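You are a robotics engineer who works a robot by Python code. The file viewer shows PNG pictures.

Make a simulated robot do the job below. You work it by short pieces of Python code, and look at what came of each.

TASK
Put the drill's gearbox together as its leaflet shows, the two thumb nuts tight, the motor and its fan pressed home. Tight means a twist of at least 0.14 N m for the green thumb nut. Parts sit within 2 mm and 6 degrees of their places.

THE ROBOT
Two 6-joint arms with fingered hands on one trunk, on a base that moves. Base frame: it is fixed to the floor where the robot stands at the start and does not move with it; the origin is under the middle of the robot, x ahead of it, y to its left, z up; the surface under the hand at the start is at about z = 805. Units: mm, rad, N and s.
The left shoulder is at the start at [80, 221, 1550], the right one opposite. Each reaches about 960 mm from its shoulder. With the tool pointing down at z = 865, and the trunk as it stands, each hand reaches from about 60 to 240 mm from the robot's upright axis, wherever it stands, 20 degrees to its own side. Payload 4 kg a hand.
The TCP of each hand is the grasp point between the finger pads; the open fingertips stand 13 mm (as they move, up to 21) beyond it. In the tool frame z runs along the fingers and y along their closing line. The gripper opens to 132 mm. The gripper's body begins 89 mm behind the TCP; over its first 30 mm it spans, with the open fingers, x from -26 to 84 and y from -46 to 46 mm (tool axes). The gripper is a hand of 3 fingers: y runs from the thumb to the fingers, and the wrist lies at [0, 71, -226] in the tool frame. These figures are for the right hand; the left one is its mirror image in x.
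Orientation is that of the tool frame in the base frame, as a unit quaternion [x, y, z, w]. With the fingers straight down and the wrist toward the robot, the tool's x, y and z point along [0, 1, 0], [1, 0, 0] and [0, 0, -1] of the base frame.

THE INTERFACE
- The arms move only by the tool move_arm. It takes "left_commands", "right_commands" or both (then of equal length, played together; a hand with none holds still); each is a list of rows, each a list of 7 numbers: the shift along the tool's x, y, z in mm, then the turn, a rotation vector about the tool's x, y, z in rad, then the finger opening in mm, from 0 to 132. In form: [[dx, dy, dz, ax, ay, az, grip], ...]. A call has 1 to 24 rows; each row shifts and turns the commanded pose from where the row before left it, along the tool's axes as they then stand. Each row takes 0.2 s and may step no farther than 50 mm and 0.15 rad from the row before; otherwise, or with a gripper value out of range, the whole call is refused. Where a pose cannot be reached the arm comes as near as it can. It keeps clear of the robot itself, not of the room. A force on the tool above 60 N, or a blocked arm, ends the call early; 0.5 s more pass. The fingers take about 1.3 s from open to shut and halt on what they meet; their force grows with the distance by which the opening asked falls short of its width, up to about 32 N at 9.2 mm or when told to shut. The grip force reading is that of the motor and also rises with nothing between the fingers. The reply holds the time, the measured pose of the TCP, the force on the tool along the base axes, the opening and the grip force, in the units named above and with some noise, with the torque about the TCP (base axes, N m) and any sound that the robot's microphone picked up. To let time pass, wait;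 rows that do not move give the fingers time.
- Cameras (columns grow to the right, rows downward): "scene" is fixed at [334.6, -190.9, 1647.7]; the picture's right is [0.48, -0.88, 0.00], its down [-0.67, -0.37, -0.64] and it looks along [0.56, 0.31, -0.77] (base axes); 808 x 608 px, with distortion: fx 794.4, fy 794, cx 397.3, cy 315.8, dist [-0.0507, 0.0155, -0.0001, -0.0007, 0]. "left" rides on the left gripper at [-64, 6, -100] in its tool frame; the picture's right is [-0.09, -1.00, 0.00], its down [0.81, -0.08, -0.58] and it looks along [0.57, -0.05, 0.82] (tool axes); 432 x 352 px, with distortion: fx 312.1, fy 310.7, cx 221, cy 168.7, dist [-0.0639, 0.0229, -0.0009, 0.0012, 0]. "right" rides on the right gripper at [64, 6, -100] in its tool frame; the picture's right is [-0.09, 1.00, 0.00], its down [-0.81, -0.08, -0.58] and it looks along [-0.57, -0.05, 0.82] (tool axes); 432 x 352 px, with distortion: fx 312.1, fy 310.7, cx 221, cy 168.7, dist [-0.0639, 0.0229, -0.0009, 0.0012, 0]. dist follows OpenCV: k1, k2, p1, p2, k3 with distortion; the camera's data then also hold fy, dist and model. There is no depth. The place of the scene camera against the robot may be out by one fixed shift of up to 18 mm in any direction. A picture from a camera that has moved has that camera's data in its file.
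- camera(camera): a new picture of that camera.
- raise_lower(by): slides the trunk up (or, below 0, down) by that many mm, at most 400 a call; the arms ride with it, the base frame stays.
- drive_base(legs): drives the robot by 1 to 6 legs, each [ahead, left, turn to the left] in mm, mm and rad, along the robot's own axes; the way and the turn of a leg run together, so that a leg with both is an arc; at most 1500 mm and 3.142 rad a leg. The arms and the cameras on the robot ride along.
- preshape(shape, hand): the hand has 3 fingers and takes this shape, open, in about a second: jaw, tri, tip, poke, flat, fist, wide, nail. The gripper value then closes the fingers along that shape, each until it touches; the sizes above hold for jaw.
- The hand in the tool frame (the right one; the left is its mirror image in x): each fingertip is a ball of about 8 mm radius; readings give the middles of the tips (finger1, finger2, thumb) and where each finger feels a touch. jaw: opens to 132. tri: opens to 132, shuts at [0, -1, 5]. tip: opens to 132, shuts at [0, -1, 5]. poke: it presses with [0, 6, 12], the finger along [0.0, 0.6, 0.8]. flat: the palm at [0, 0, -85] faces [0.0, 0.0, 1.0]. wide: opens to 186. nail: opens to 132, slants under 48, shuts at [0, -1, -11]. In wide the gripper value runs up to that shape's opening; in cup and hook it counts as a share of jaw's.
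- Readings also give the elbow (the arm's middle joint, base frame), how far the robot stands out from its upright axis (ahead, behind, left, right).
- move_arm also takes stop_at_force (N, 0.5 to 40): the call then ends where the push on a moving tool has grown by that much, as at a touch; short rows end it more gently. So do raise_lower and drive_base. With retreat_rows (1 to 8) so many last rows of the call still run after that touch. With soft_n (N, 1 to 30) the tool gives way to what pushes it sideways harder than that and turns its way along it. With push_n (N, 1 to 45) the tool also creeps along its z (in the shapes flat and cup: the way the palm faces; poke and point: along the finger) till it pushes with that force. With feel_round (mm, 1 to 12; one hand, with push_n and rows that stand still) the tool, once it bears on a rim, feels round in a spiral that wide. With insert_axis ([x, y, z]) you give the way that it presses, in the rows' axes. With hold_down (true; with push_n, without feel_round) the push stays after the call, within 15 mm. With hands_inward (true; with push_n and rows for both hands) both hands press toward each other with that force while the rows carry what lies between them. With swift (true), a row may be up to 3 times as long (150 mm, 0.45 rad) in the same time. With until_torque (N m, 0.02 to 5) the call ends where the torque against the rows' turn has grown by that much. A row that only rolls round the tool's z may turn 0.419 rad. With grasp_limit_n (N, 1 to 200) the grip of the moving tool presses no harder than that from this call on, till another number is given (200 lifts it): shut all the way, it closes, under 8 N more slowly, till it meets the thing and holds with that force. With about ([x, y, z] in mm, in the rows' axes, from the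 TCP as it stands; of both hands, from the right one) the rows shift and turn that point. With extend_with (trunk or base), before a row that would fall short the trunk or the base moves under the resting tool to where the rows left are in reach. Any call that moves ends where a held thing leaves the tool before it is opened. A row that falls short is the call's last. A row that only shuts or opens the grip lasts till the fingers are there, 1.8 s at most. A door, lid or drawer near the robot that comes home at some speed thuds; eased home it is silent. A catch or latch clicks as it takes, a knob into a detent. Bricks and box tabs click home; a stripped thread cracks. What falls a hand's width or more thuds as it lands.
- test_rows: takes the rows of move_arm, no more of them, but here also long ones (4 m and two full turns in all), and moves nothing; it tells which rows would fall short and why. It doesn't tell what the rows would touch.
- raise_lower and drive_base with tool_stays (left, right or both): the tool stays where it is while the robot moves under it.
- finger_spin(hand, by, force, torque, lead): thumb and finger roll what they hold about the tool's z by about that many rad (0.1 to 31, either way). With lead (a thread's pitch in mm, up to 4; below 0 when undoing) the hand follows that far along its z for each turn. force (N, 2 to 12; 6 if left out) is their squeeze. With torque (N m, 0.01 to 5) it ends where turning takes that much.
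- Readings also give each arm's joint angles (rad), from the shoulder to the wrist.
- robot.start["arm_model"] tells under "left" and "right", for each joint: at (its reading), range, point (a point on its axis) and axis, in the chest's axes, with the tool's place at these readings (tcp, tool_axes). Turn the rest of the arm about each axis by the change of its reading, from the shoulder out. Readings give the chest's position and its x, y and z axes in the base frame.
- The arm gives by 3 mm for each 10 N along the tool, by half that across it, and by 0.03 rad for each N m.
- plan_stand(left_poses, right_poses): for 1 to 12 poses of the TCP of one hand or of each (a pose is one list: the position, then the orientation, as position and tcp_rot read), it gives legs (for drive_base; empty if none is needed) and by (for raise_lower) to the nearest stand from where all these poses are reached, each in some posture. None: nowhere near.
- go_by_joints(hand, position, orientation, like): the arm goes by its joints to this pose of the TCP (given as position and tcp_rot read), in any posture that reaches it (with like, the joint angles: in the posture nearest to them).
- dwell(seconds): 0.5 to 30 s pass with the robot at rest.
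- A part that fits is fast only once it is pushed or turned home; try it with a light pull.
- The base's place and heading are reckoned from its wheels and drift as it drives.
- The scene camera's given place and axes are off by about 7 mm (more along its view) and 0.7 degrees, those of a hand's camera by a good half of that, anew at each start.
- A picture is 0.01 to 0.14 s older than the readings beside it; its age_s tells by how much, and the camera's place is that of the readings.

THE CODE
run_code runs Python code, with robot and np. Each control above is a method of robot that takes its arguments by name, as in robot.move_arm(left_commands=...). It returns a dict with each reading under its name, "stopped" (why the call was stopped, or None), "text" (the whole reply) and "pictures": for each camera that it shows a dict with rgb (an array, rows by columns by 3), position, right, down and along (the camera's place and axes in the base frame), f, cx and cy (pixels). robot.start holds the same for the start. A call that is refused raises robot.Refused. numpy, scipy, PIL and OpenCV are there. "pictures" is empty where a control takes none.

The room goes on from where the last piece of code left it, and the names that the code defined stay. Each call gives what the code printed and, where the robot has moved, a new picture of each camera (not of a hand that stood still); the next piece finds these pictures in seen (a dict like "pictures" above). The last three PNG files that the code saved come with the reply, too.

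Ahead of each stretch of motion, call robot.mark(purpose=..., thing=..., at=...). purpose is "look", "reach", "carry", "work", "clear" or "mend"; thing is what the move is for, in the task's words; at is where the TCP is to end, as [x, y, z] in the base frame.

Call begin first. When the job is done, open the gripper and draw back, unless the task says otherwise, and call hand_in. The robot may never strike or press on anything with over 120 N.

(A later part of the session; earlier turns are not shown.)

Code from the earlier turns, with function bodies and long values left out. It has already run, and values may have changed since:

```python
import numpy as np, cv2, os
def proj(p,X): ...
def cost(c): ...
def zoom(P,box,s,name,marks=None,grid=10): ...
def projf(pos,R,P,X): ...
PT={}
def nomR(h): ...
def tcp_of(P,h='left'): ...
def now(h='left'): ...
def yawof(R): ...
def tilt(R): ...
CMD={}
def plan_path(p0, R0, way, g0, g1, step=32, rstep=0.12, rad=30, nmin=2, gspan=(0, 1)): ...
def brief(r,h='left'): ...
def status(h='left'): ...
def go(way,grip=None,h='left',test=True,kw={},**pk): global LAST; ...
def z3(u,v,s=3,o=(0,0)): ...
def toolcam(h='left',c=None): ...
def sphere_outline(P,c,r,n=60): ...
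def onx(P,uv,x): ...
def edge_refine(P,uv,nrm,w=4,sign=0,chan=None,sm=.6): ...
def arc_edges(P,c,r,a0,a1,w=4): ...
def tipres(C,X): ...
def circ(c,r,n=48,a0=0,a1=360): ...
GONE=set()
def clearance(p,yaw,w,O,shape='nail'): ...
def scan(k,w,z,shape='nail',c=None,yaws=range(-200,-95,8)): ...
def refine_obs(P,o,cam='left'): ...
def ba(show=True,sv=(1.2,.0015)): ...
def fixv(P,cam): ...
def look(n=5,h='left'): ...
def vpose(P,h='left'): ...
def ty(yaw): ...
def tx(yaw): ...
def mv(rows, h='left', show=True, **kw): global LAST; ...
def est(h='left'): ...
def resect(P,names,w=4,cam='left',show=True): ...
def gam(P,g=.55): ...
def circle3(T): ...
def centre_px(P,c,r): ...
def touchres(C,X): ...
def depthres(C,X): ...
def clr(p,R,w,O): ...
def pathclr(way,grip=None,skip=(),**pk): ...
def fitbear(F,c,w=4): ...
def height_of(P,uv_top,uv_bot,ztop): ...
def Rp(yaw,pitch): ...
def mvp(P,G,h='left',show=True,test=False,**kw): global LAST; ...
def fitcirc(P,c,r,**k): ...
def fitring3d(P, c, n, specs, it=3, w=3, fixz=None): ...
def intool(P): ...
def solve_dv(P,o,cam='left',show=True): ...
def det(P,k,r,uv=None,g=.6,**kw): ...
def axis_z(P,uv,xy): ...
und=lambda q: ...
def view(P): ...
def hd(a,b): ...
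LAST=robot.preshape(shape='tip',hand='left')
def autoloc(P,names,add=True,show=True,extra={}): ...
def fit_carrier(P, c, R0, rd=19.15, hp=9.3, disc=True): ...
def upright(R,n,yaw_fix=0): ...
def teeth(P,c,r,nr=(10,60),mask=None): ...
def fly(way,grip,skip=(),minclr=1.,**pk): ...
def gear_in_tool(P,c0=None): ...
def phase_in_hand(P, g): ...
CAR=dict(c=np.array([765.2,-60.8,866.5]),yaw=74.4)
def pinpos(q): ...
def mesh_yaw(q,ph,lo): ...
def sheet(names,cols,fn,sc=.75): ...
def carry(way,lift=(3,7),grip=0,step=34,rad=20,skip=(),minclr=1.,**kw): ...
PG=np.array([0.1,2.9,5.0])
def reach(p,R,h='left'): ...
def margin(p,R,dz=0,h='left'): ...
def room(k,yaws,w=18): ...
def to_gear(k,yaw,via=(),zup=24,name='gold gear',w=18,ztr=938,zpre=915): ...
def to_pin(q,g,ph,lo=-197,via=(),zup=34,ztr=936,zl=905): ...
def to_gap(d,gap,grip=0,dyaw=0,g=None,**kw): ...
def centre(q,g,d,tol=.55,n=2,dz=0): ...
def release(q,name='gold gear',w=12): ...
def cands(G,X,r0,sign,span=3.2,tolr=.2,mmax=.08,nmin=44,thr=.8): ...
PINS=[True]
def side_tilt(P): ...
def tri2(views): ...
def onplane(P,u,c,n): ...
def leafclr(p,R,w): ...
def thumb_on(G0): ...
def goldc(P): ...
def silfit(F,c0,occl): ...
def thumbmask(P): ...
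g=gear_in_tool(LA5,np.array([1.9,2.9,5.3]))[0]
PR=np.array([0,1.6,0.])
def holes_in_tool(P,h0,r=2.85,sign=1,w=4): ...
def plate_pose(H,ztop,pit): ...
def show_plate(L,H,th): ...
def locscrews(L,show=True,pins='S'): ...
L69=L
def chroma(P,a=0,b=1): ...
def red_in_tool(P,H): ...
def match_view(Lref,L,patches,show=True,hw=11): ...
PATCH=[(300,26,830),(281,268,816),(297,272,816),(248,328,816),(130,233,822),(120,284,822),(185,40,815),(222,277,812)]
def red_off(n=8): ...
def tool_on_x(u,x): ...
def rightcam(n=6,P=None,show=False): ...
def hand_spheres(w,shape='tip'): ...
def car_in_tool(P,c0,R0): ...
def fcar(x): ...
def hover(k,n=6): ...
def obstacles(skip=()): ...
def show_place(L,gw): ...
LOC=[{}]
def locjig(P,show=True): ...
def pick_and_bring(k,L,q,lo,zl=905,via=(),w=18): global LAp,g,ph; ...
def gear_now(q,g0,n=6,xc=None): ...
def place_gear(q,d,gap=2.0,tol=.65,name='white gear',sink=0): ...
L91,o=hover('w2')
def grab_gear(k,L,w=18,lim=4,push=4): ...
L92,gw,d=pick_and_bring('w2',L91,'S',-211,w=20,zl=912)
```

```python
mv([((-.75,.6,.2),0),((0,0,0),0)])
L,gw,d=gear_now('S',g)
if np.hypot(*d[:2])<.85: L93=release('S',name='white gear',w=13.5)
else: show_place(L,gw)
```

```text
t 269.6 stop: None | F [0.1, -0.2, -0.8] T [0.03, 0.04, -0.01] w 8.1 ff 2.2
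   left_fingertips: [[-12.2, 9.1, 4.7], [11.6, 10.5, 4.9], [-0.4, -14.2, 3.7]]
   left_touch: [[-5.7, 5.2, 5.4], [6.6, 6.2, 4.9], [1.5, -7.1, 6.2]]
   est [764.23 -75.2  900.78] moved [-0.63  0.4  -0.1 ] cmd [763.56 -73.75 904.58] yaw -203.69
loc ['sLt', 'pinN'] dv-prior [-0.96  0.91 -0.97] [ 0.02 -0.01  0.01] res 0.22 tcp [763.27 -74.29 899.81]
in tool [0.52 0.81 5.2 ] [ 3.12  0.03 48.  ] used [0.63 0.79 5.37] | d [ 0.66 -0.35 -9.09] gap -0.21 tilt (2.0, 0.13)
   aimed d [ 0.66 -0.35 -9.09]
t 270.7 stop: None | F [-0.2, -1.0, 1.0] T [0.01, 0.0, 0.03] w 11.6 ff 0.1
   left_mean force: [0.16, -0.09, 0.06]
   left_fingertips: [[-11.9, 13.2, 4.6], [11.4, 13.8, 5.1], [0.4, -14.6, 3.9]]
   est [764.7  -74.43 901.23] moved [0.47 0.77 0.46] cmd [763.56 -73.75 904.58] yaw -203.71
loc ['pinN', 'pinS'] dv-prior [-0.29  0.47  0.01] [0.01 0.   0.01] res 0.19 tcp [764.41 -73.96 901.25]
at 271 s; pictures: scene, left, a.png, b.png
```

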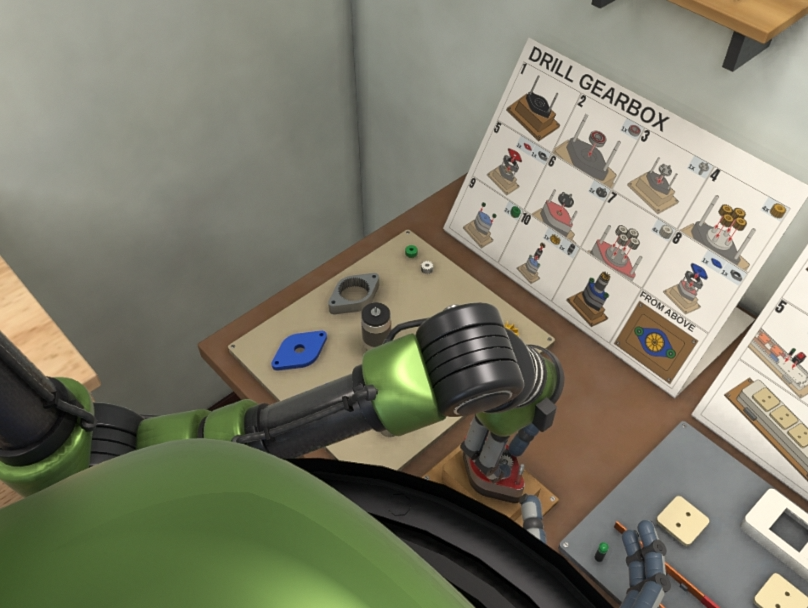

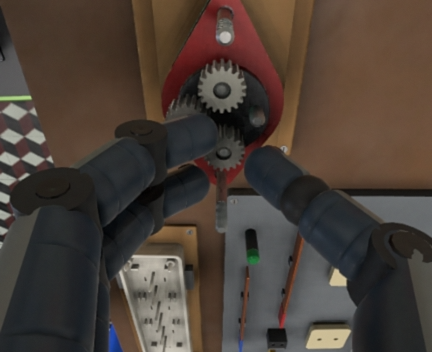

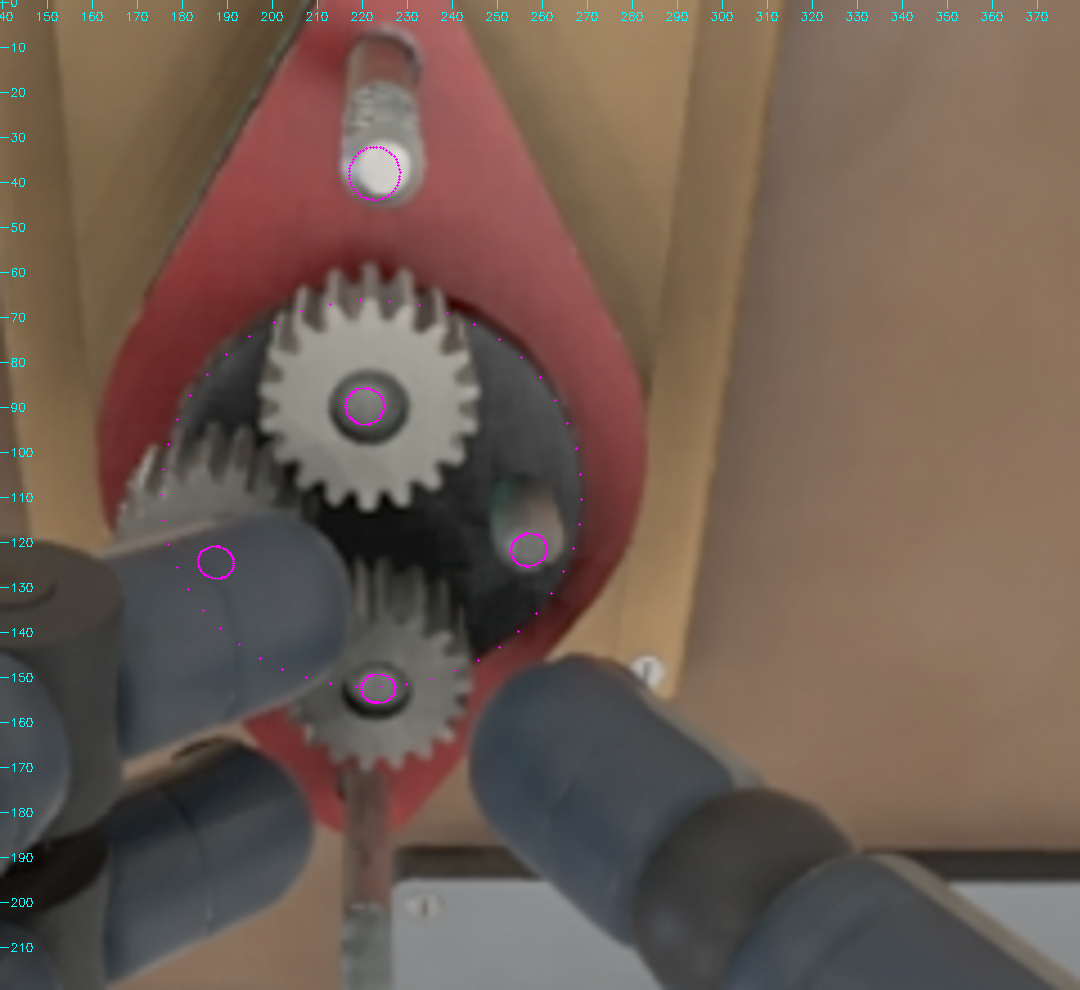

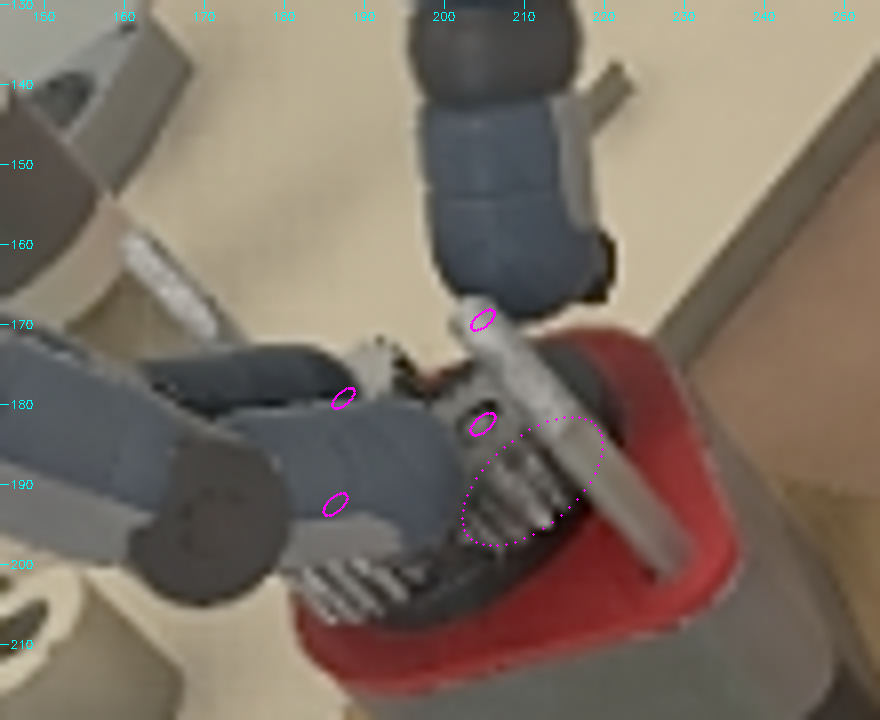

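```python
CAR['c']=np.array([766.3,-61.8,885.35]); CAR['yaw']=74.2
to_gear('w1',-172,name='white gear',zpre=905,w=20)
L94,o=hover('w1')
```

```text
rows 18 min clearance (9.1, 'stud')
t 274.9 stop: None | F [-0.4, 0.4, -0.2] T [-0.02, -0.03, 0.0] w 18.5 ff 0.1
   left_fingertips: [[-12.0, 17.7, 4.7], [12.2, 17.0, 6.0], [-0.3, -18.9, 4.2]]
tcp [1042.25  161.05  845.1 ] yaw -171.96 tilt [-0.02  0.27] | cmd [1042.72  162.07  847.84] -172.00
loc ['w1'] dv-prior [ 0.01  0.82 -0.4 ] [0.01 0.   0.  ] res 0.05 tcp [1042.68  161.64  844.29]
at 275 s; pictures: scene, left, a.png
```

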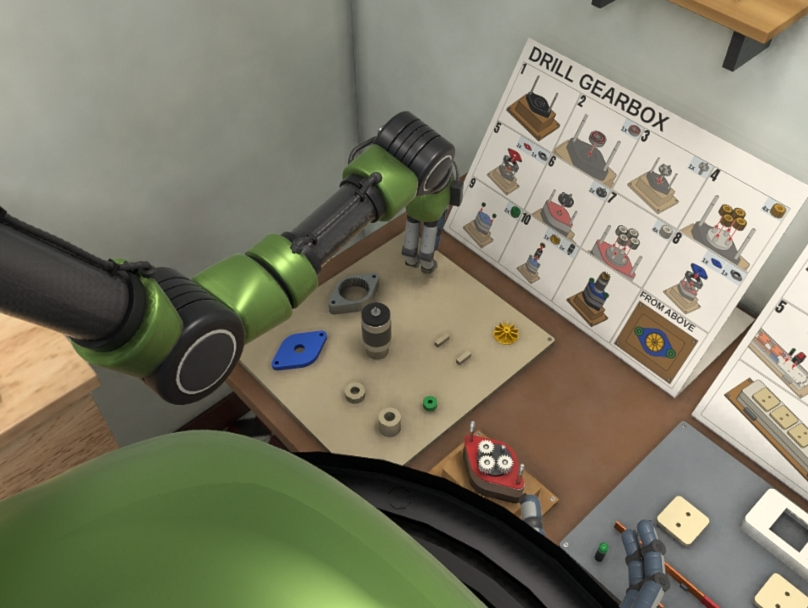

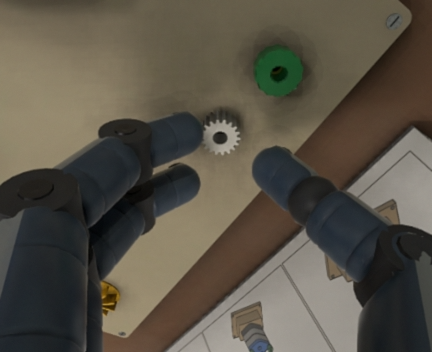

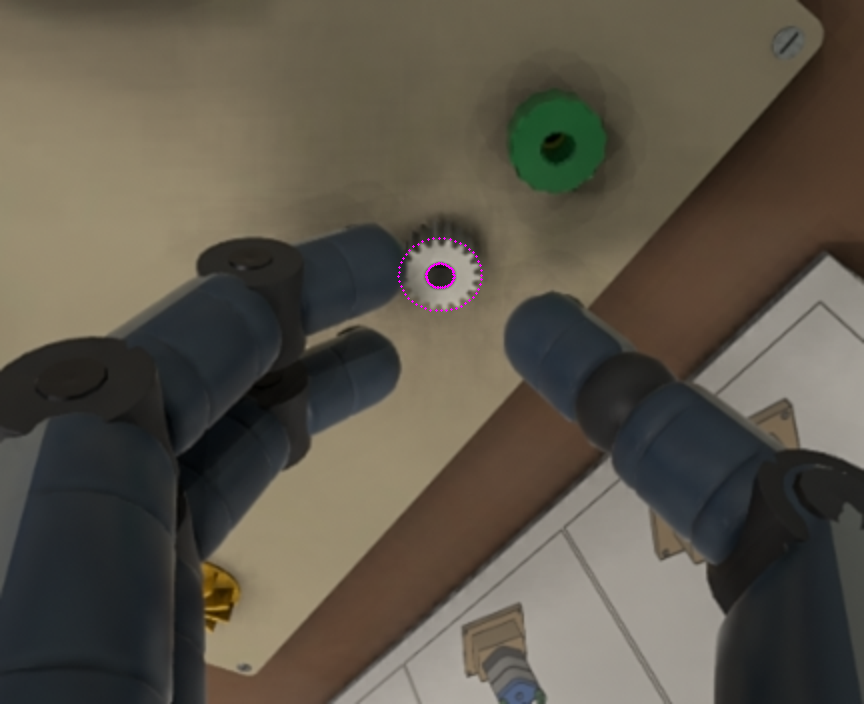

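```python
L95,gw,d=pick_and_bring('w1',L94,'E',-188,w=20,zl=905)
```

```text
to go [  0.05   0.4  -20.45]
z 824.5812741974469 [[-9.5, 18.0, 14.1], [12.8, 15.4, 14.1], [2.0, -20.1, 14.0]]
t 278.9 stop: None | F [0.7, 0.0, 7.6] T [0.03, -0.02, 0.02] w 5.9 ff 1.8
   left_mean force: [0.5, 0.17, 6.16]
   left_fingertips: [[-12.4, 11.3, 4.8], [12.2, 11.0, 4.9], [0.5, -12.6, 3.9]]
   left_touch: [[-8.0, 9.0, 11.0], [9.9, 7.9, 8.8], [1.4, -9.3, 10.8]]
   est [1042.36  162.34  825.11] moved [-0.64 -0.45  0.54] cmd [1042.36  162.34  825.11] yaw -171.82
(array([0.25, 2.51, 5.2 ]), np.float64(3.1679990033539513), 0.003277809416825761, 48) 3.0882738735771795 [np.float64(2.6), np.float64(3.4), np.float64(2.6), np.float64(3.5)]
yaw -186.5891870922519
clear at pin (9.7, 'stud') margins 0.57 0.47
rows 17 min clr (13.5, 'nutA')
t 282.9 stop: None | F [0.0, -0.8, -0.2] T [0.02, 0.01, -0.01] w 6.8 ff 2.7
   left_fingertips: [[-10.9, 10.0, 4.9], [12.2, 11.0, 4.9], [-0.3, -12.9, 4.7]]
   left_touch: [[-6.1, 5.9, 5.3], [7.2, 6.1, 5.0], [0.0, -6.2, 5.6]]
   est [781.48 -65.1  917.26] moved [-260.88 -227.44   92.15] cmd [781.84 -65.52 922.55] yaw -186.55 tilt [0.06 0.16]
loc ['pinN'] dv-prior [-0.12  0.58 -0.21] [ 0.01  0.   -0.  ] res 0.03 tcp [781.36 -64.51 917.05]
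in tool [0.35 2.04 5.2 ] [ 3.15  0.03 48.  ] used [0.3  2.05 5.13] | d [  0.02  -0.92 -26.57] gap 17.27 tilt (1.6, 0.03)
   aimed d [  0.02  -0.92 -26.57]
at 283 s; pictures: scene, left, a.png, b.png
```

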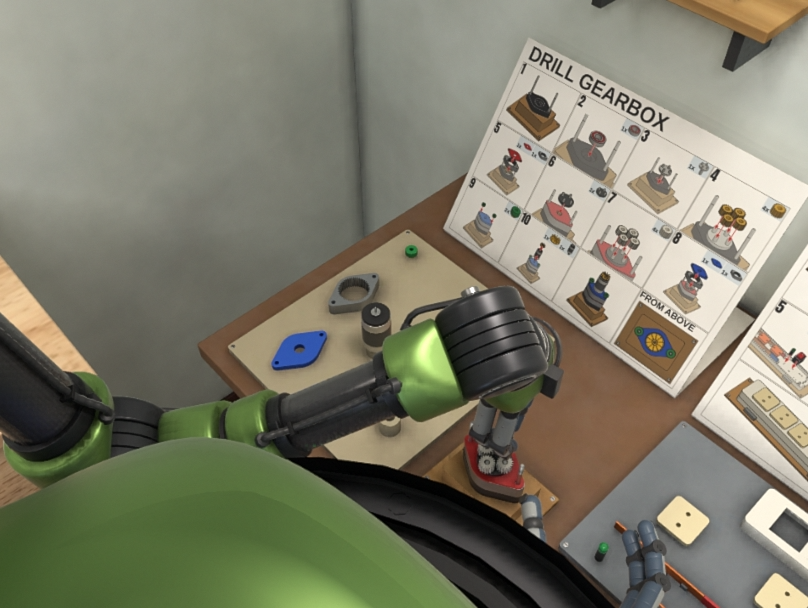

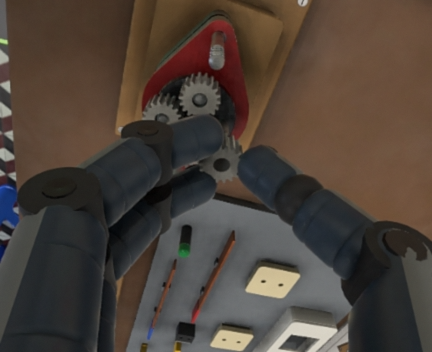

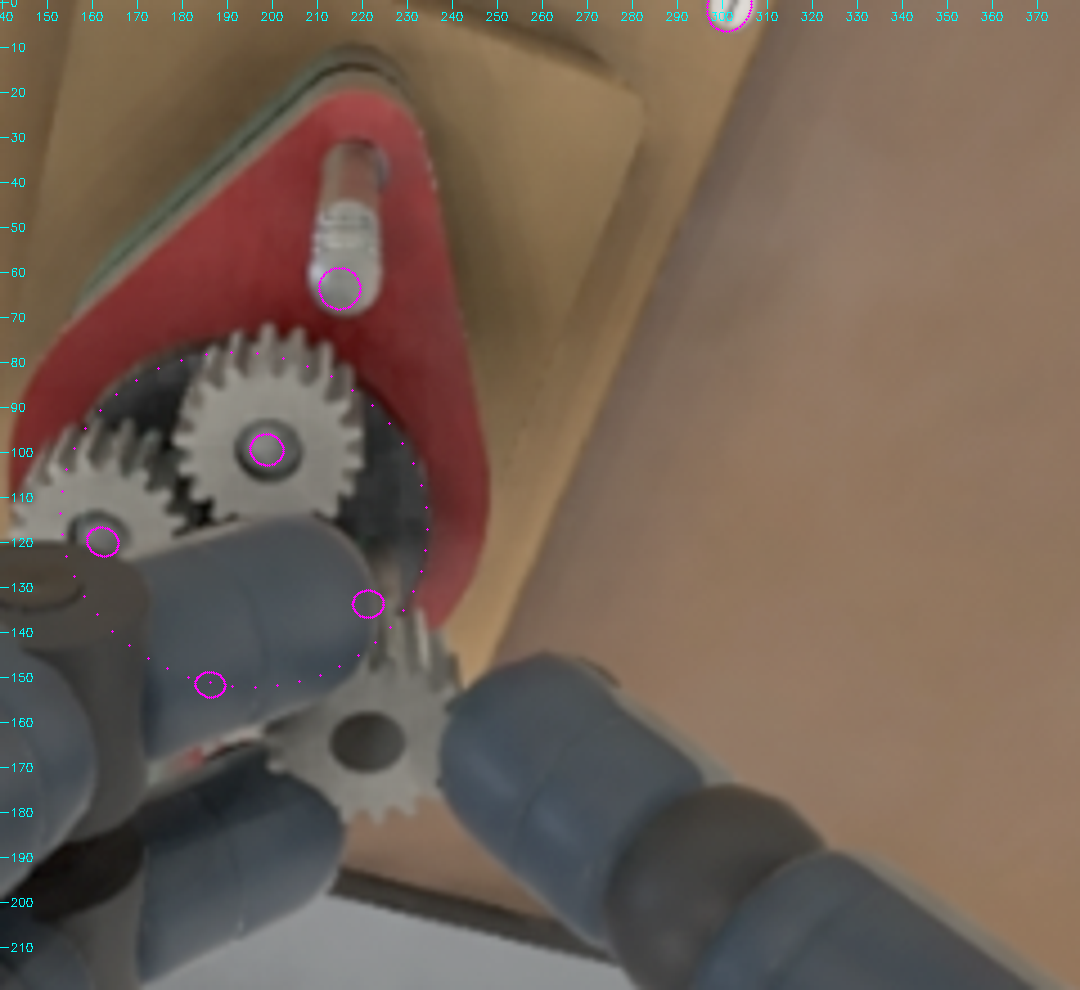

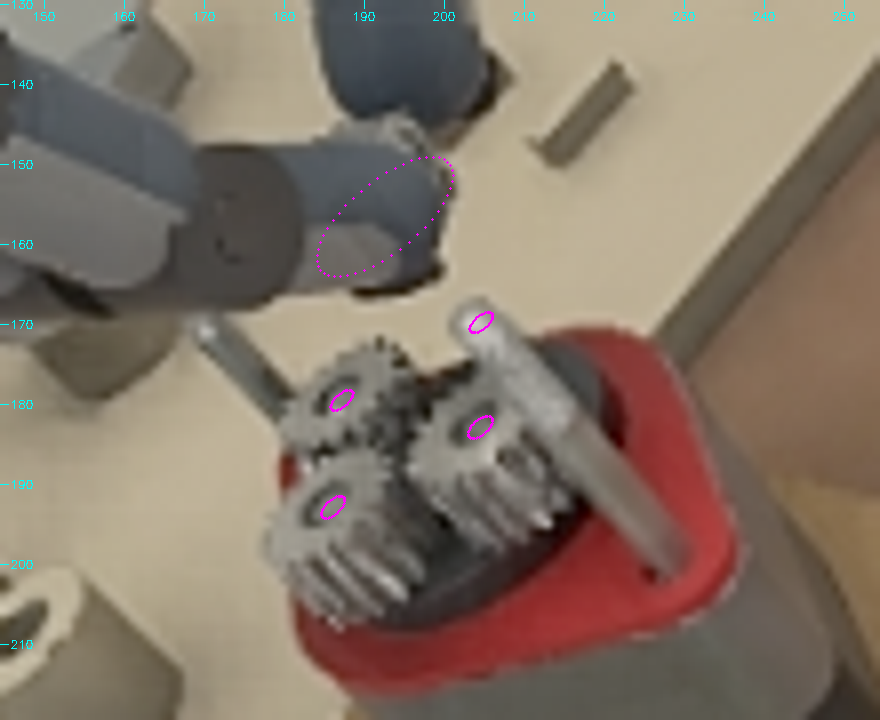

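```python
PATCH2=[(276,26,830),(266,280,816),(282,282,816),(186,243,825),(200,82,884),(216,62,906),(190,333,822)]
_lj2=locjig
def locjig(P,show=True):
    P['dv']=np.r_[(P['rd']-tcp_of(P,'left')[0])*.5+[-.3,.3,-.3],0,0,0]
    LOC[0]=match_view(L95,P,PATCH2,show=show,hw=9); P['ok']=len(LOC[0])>2; return LOC[0]
L96,ok=place_gear('E',d,gap=1.6,tol=.8)
locjig=_lj2
```

```text
F [0.4, -0.1, -0.1] [[-5.2, 6.1, 5.3], [7.3, 6.4, 4.9], [0.4, -5.1, 6.0]]
  patch 0 0.982 [0.6 0.8]
  patch 1 0.998 [ 0.32 -0.24]
  patch 2 0.999 [ 0.17 -0.31]
  patch 3 0.996 [0.35 0.46]
  patch 4 0.957 [0.83 0.49]
  patch 5 0.967 [0.61 1.71]
loc ['_m0', '_m1', '_m2', '_m3', '_m4', '_m5'] dv-prior [-0.48  0.82 -0.19] [-0.04  0.02 -0.01] res 0.51 tcp [781.6  -65.61 902.02]
in tool [0.11 2.14 5.2 ] [ 3.16  0.02 48.  ] used [0.18 2.13 5.3 ] | d [ -0.15   0.04 -11.37] gap 2.07 tilt (1.9, 0.16)
   aimed d [ -0.15   0.04 -11.37]
t 285.1 stop: None | F [0.3, 0.4, -0.3] T [0.0, 0.02, -0.02] w 12.1 ff 0.1
   left_mean force: [-0.01, -0.29, -0.22]
   left_fingertips: [[-12.2, 14.9, 6.2], [11.9, 15.2, 6.0], [0.7, -15.2, 2.8]]
   est [781.94 -66.39 902.12] moved [-0.14  0.04 -0.09] cmd [781.85 -66.26 906.88] yaw -186.58
  patch 0 0.985 [0.71 0.95]
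  patch 1 0.998 [0.27 0.07]
  patch 2 0.997 [ 0.26 -0.09]
  patch 3 0.996 [0.26 0.84]
  patch 4 0.897 [0.83 0.12]
  patch 5 0.963 [0.58 1.88]
loc ['_m0', '_m1', '_m2', '_m3', '_m5'] dv-prior [-0.47  0.86 -0.52] [-0.04  0.01 -0.02] res 0.49 tcp [781.47 -65.53 901.61]
at 285 s; pictures: scene, left, a.png, b.png
```

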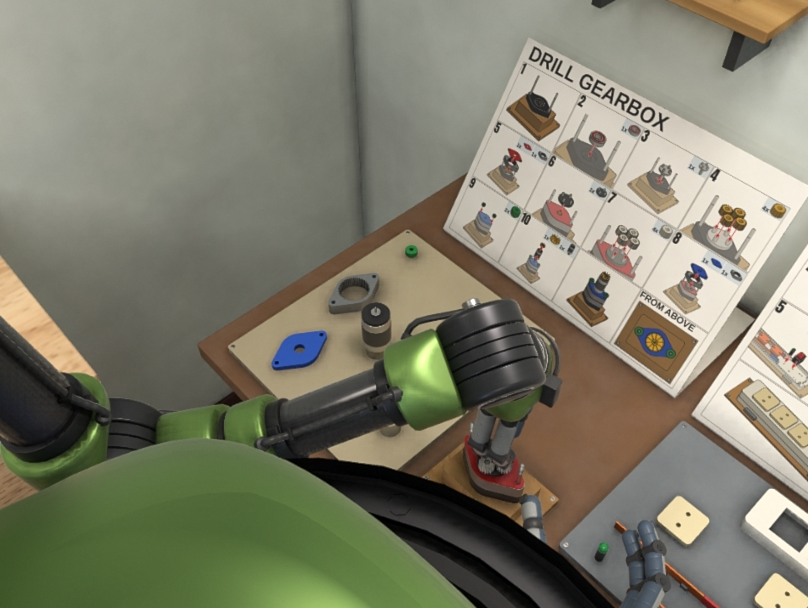

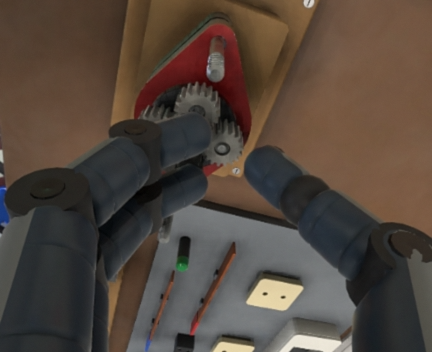

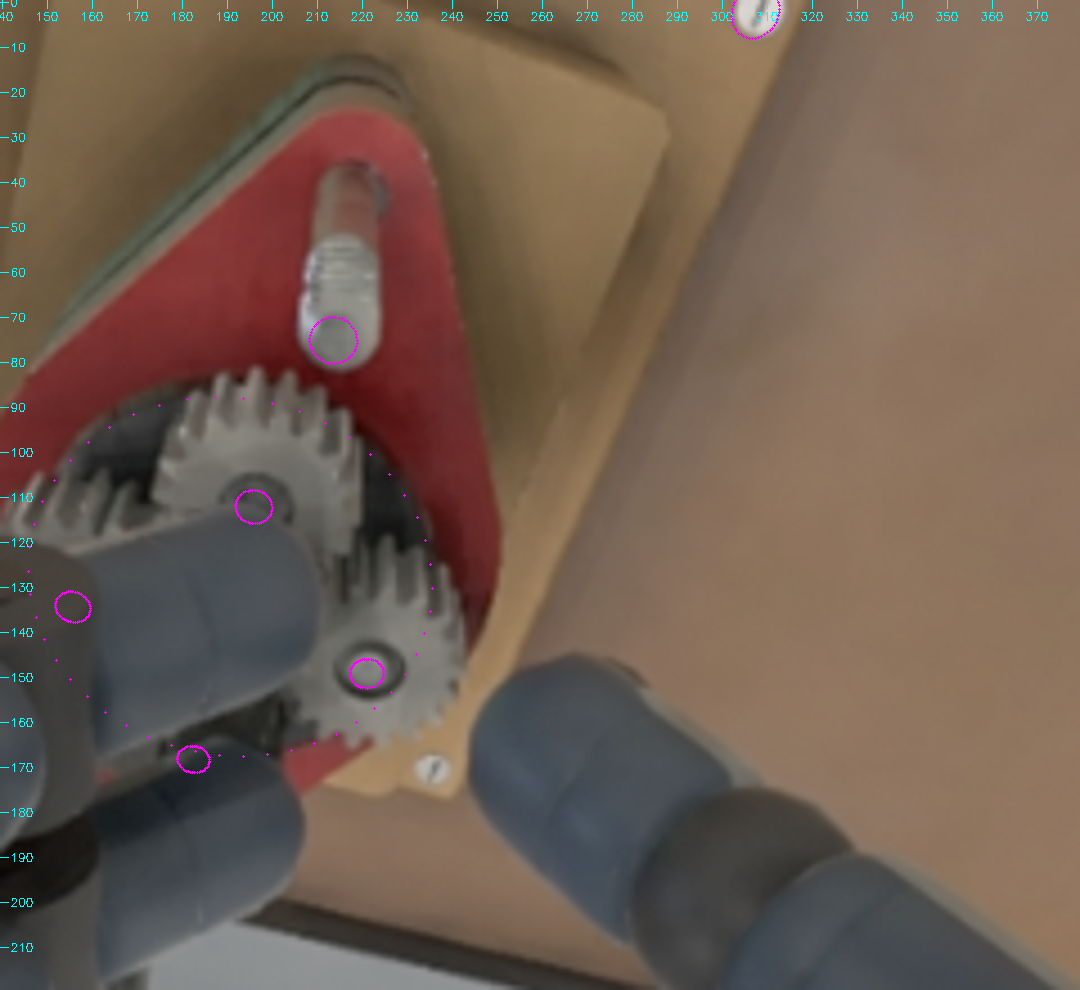

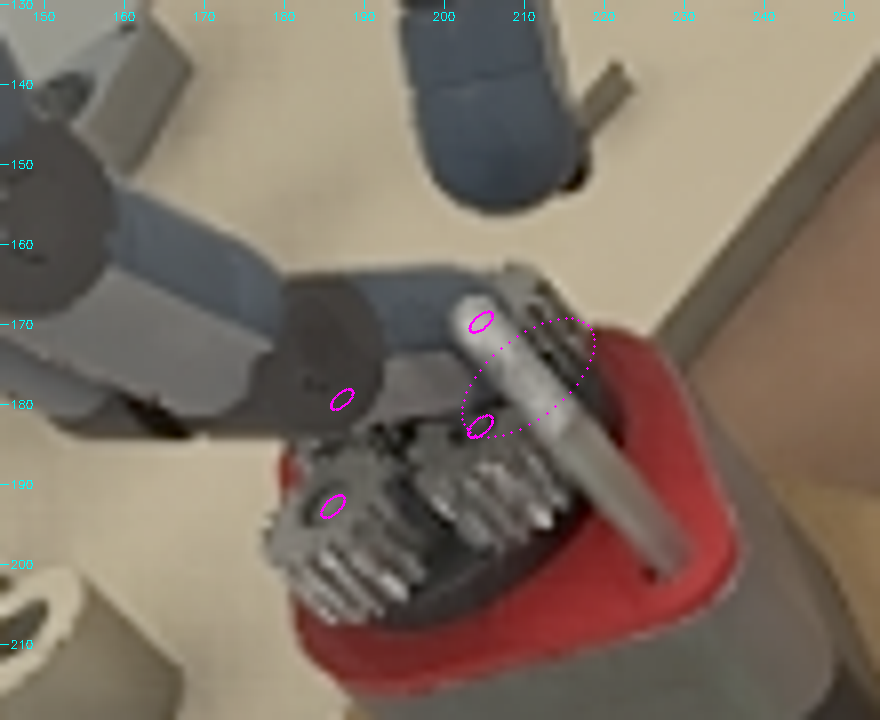

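```python
cA=(PT['rAN']+PT['rAF'])/2; O=obstacles(('ringA',))
for yaw in (-112,-108,-104,-100):
    R=Rp(yaw,-1); pT=cA-R@PR; print(yaw,clr(pT,R,60,O),margin(pT,R),margin(pT+[0,0,100],R))
R=Rp(-103,-1); pT=cA-R@PR; p0,R0_=CMD['left']
way=[(np.r_[p0[:2],938],R0_),(np.r_[p0[:2]+[45,55],938],Rp(-172,0)),(pT+[-25,-45,105],Rp(-116,-1)),(pT+[0,0,70],R),(pT+[0,0,30],R)]
P,gs=plan_path(p0,R0_,way,13,60,step=36,rad=22); print([margin(p,R) for p,R in P])
robot.mark(purpose='reach',thing='second ring gear',at=[float(x) for x in pT])
fly(way,60,step=36,rad=22,gspan=(.2,.7),kw=dict(grasp_limit_n=200))
L=look(6); o=autoloc(L,['nutA','rAN','rAF','blueF']); L97=L
F=fixv(L,'left'); zoom(F,(0,0,432,352),2.2,'/tmp/a.png',marks=[proj(F,circ(cA,25.5)),proj(F,circ(PT['rAN'],2.85)),proj(F,circ(PT['rAF'],2.85))],grid=0)
```

```text
-112 (12.5, 'motor') 0.44 0.22
-108 (14.1, 'motor') 0.4 0.19
-104 (16.3, 'motor') 0.36 0.15
-100 (19.0, 'motor') 0.32 0.11
[0.52, 0.48, 0.46, 0.44, 0.42, 0.39, 0.36, 0.33, 0.3, 0.27, 0.24, 0.21, 0.19, 0.19, 0.2, 0.23, 0.26, 0.28]
rows 18 min clearance (12.0, 'stud')
t 289.3 stop: None | F [-0.6, 0.3, 0.2] T [0.02, 0.0, 0.01] w 58.3 ff 0.1
   left_fingertips: [[-12.0, 36.9, 5.6], [12.8, 37.3, 6.6], [0.9, -39.1, 4.2]]
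tcp [945.14 229.   852.67] yaw -103.02 tilt [-0.15 -0.87] | cmd [944.72 227.59 856.98] -103.00
loc ['nutA', 'rAN', 'rAF'] dv-prior [-0.31 -0.07 -0.41] [ 0.    0.02 -0.  ] res 0.12 tcp [944.41 227.73 851.88]
at 289 s; pictures: scene, left, a.png
```

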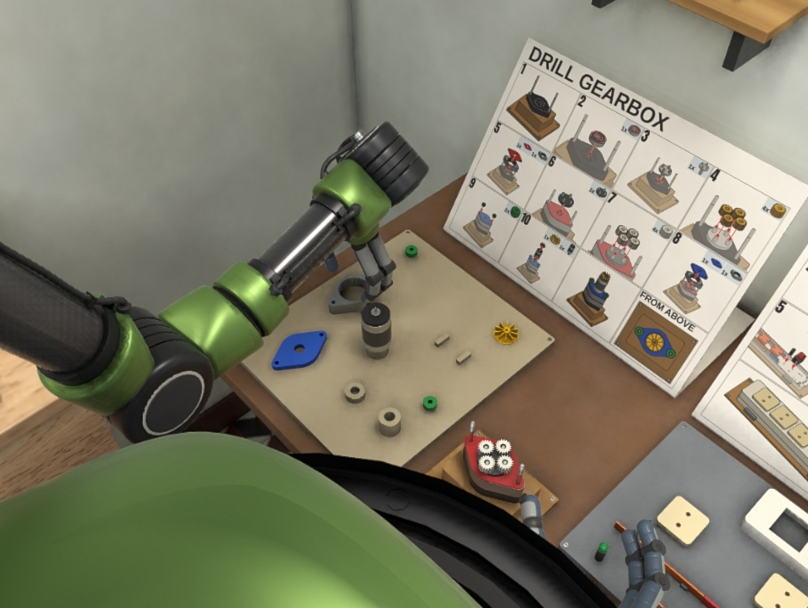

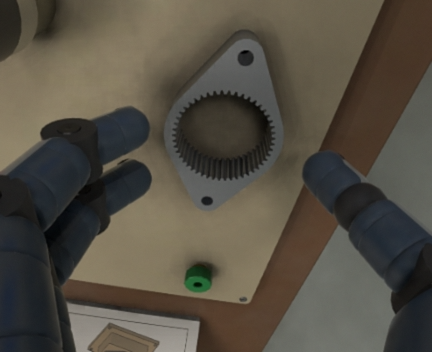

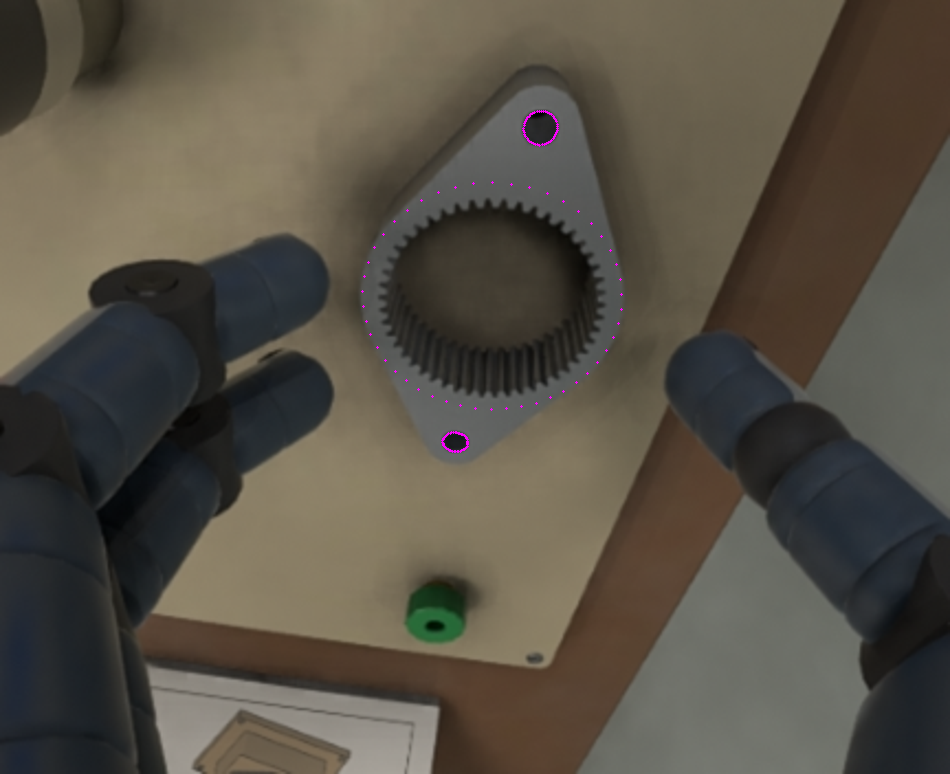

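```python
p,R=vpose(L97); d=cA+[0,0,.2]-(p+R@PR); print(d)
mv([((d[0]*.6,d[1]*.6,d[2]*.25),60),((d[0]*.4,d[1]*.4,d[2]*.4),60),((0,0,d[2]*.25),60),((0,0,d[2]*.1),60)],show=False)
assert np.abs(LAST['left_contact_force']).max()<2.5
mv([((0,0,0),0),((0,0,0),0)],grasp_limit_n=10)
L=look(8); o=autoloc(L,['nutA','rAN','rAF'],add=False); L98=L
p,R=vpose(L); H0=np.array([R.T@(PT[k]-p) for k in ('rAN','rAF')]); H=holes_in_tool(L,H0); print(H0,np.linalg.norm(H[0]-H[1]))
assert abs(np.linalg.norm(H[0]-H[1])-72)<.6 and 43<LAST['left_width']<49
pT,R=plate_pose(H,907.4+12+17.6,-1); print(pT,yawof(R),margin(pT,R)); p0,R0_=CMD['left']
robot.mark(purpose='carry',thing='second ring gear',at=[float(pT[0]),float(pT[1]),888.])
way=[(np.r_[p0[:2],925],R0_),(np.r_[p0[:2]+(pT-p0)[:2]*.25,942],Rp(-125,-1)),(np.r_[pT[:2]+(p0-pT)[:2]*.2,946],Rp(yawof(R)+10,-1)),(pT+[0,0,3],R)]
P,gs=plan_path(p0+[0,0,10],R0_,way,0,0,step=36,rad=20)
def plate_clr(P,H,th,O):
    pts=np.array([[*(H.mean(0)+t*(H[1]-H[0])/2)[:2],H[0,2]+th,25.5-abs(t)*18.6] for t in np.linspace(-1,1,9)]); out=[]
    for p,R in P:
        X=p+pts[:,:3]@R.T; out.append(min((round(float(np.maximum(np.linalg.norm(X[:,:2]-c,axis=1)-r-pts[:,3],X[:,2]-zt).min()),1),k) for k,c,r,zt in O))
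    return out
pc=plate_clr(P,H,17.6,obstacles(('ringA',))); print(min(pc),min(margin(p,R) for p,R in P)); assert min(pc)[0]>6
carry(way,skip=('ringA',),step=36); GONE.add('ringA')
L=look(10); L99=L; H1=holes_in_tool(L,H); o=match_view(L69,L,PATCH)
W=show_plate(L,H1,17.6)
```

```text
[  0.31  -0.14 -24.7 ]
t 292.1 stop: None | F [-0.3, -0.5, 0.4] T [-0.04, 0.0, -0.01] w 43.7 ff 10.2
   left_mean force: [0.09, -0.13, 0.07]
   left_fingertips: [[-11.8, 30.6, 5.9], [11.4, 29.4, 6.6], [0.1, -30.6, 3.8]]
   left_touch: [[-10.3, 24.4, 5.7], [9.4, 24.8, 4.4], [-0.6, -25.1, 3.9]]
   est [944.74 226.7  826.69] moved [ 0.1   0.09 -0.45] cmd [945.03 227.45 832.28] yaw -103.00
loc ['nutA', 'rAN', 'rAF'] dv-prior [-0.61  0.27 -0.19] [0.   0.   0.11] res 0.25 tcp [944.13 226.97 826.49]
  hole [-35.23  -3.79  -0.55] [ 2.99  0.02 48.  ]
  hole [36.09  5.79 -0.45] [ 2.83  0.   48.  ]
[[-35.28  -3.83  -0.55]
 [ 36.15   5.58  -0.45]] 71.95681069357958
[767.36 -61.2  936.48] -191.01906324758136 0.47
(15.0, 'stud') 0.15
rows 21 min clr (19.8, 'motor')
t 296.8 stop: None | F [0.5, 0.0, -1.0] T [0.0, 0.01, -0.01] w 43.7 ff 9.9
   left_fingertips: [[-11.8, 30.6, 5.9], [11.4, 29.4, 6.6], [0.1, -30.6, 3.8]]
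   left_touch: [[-10.1, 25.2, 5.6], [8.6, 24.7, 5.2], [0.5, -25.3, 4.5]]
   est [768.29 -62.07 934.95] moved [-176.45 -288.77  108.26] cmd [767.36 -61.2  939.48] yaw -191.08 tilt [-1.09  0.13]
  hole [-35.11  -3.86  -0.55] [ 2.97  0.02 48.  ]
  hole [35.97  6.07 -0.45] [ 2.77  0.01 48.  ]
  patch 0 0.982 [0.48 0.85]
  patch 1 0.998 [0.53 0.8 ]
  patch 2 0.998 [0.48 0.6 ]
  patch 3 0.999 [0.45 0.84]
  patch 4 0.763 [0.98 0.94]
  patch 5 0.973 [0.64 1.01]
  patch 6 0.98 [ 1.37 -5.99]
  patch 7 0.993 [0.21 0.98]
loc ['_m0', '_m1', '_m2', '_m3', '_m5', '_m7'] dv-prior [-0.24  0.32 -0.53] [ 0.04 -0.01 -0.04] res 0.31 tcp [768.06 -61.75 934.42]
holes minus studs [[0.82, -0.63, 27.48], [0.37, -0.42, 27.62]]
at 297 s; pictures: scene, left, a.png, b.png
```

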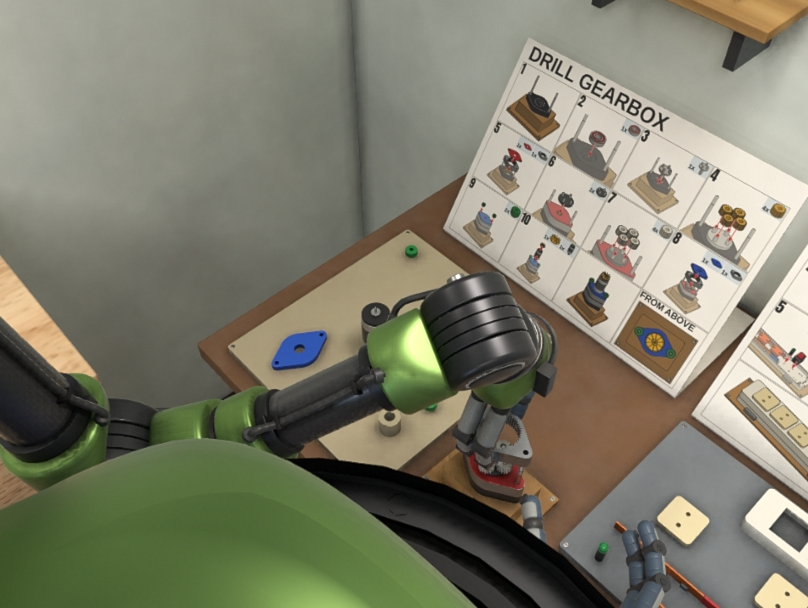

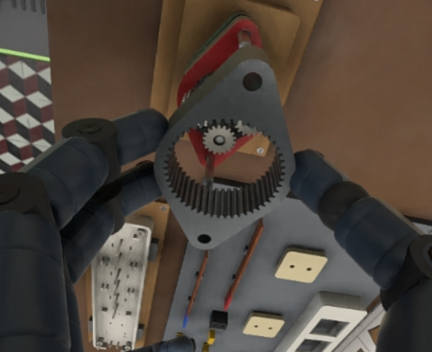

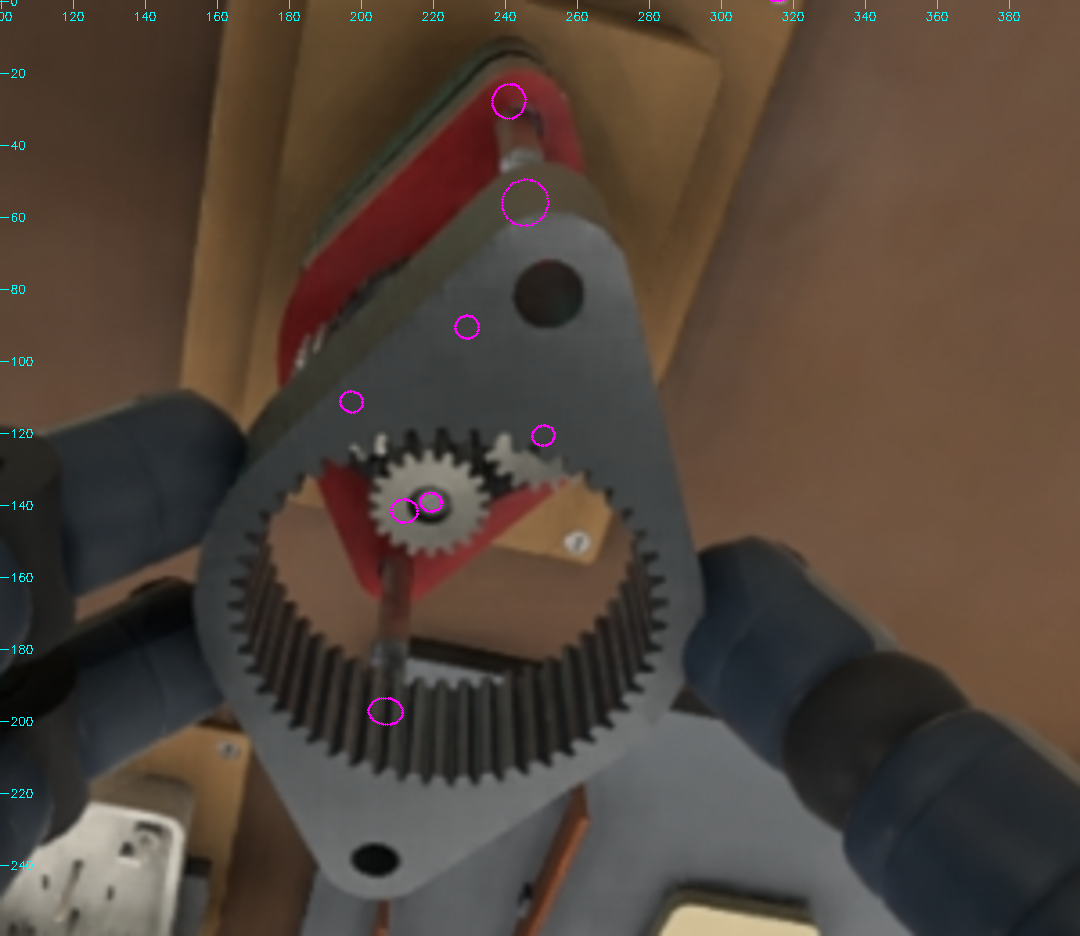

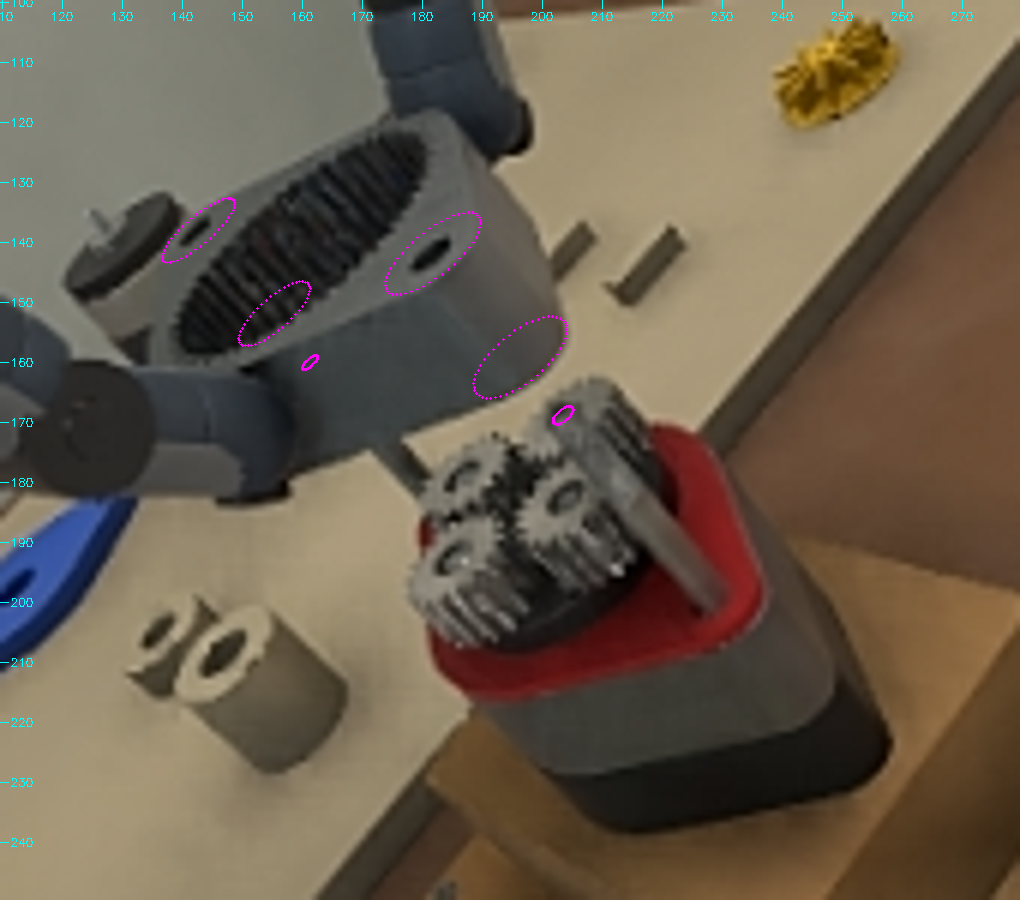

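```python
import inspect
print(PATCH, PINS)
robot.mark(purpose='carry',thing='second ring',at=[767.5,-61.2,888.])
mv([((-.35,.3,-3.0,.2),0),((-.2,.2,-3.3,.1),0),((0,0,-1.6),0),((0,0,0),0)])
L=look(6); L100=L
o=match_view(L69,L,PATCH)
H2=holes_in_tool(L,H1)
W=show_plate(L,H2,17.5)
```

```text
[(300, 26, 830), (281, 268, 816), (297, 272, 816), (248, 328, 816), (130, 233, 822), (120, 284, 822), (185, 40, 815), (222, 277, 812)] [True]
t 297.8 stop: None | F [0.1, 0.5, -1.3] T [0.03, -0.01, -0.02] w 43.7 ff 10.0
   left_fingertips: [[-11.8, 30.6, 5.9], [11.4, 29.4, 6.6], [0.1, -30.6, 3.8]]
   left_touch: [[-9.3, 22.9, 6.3], [9.0, 24.6, 4.5], [-0.7, -25.5, 4.2]]
   est [767.15 -60.53 926.01] moved [-1.14  1.54 -8.93] cmd [766.81 -60.7  931.58] yaw -190.42
  patch 0 0.981 [-0.59 -0.8 ]
  patch 1 0.999 [ 0.57 -0.66]
  patch 2 0.999 [ 0.47 -0.62]
  patch 3 0.997 [ 0.65 -0.32]
  patch 4 0.732 [ 1.1  -0.58]
  patch 5 0.972 [ 1.07 -0.85]
  patch 6 0.983 [ 0.71 -6.33]
  patch 7 0.988 [ 0.8  -0.75]
loc ['_m0', '_m1', '_m2', '_m3', '_m5', '_m7'] dv-prior [ 0.26 -0.23  0.81] [ 0.02  0.04 -0.14] res 0.33 tcp [767.41 -60.76 926.82]
  hole [-35.12  -3.86  -0.55] [ 2.98  0.02 48.  ]
  hole [35.95  6.08 -0.45] [ 2.78  0.01 48.  ]
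holes minus studs [[-0.15, 0.46, 19.94], [0.04, 0.47, 19.96]]
at 298 s; pictures: scene, left, a.png, b.png
```

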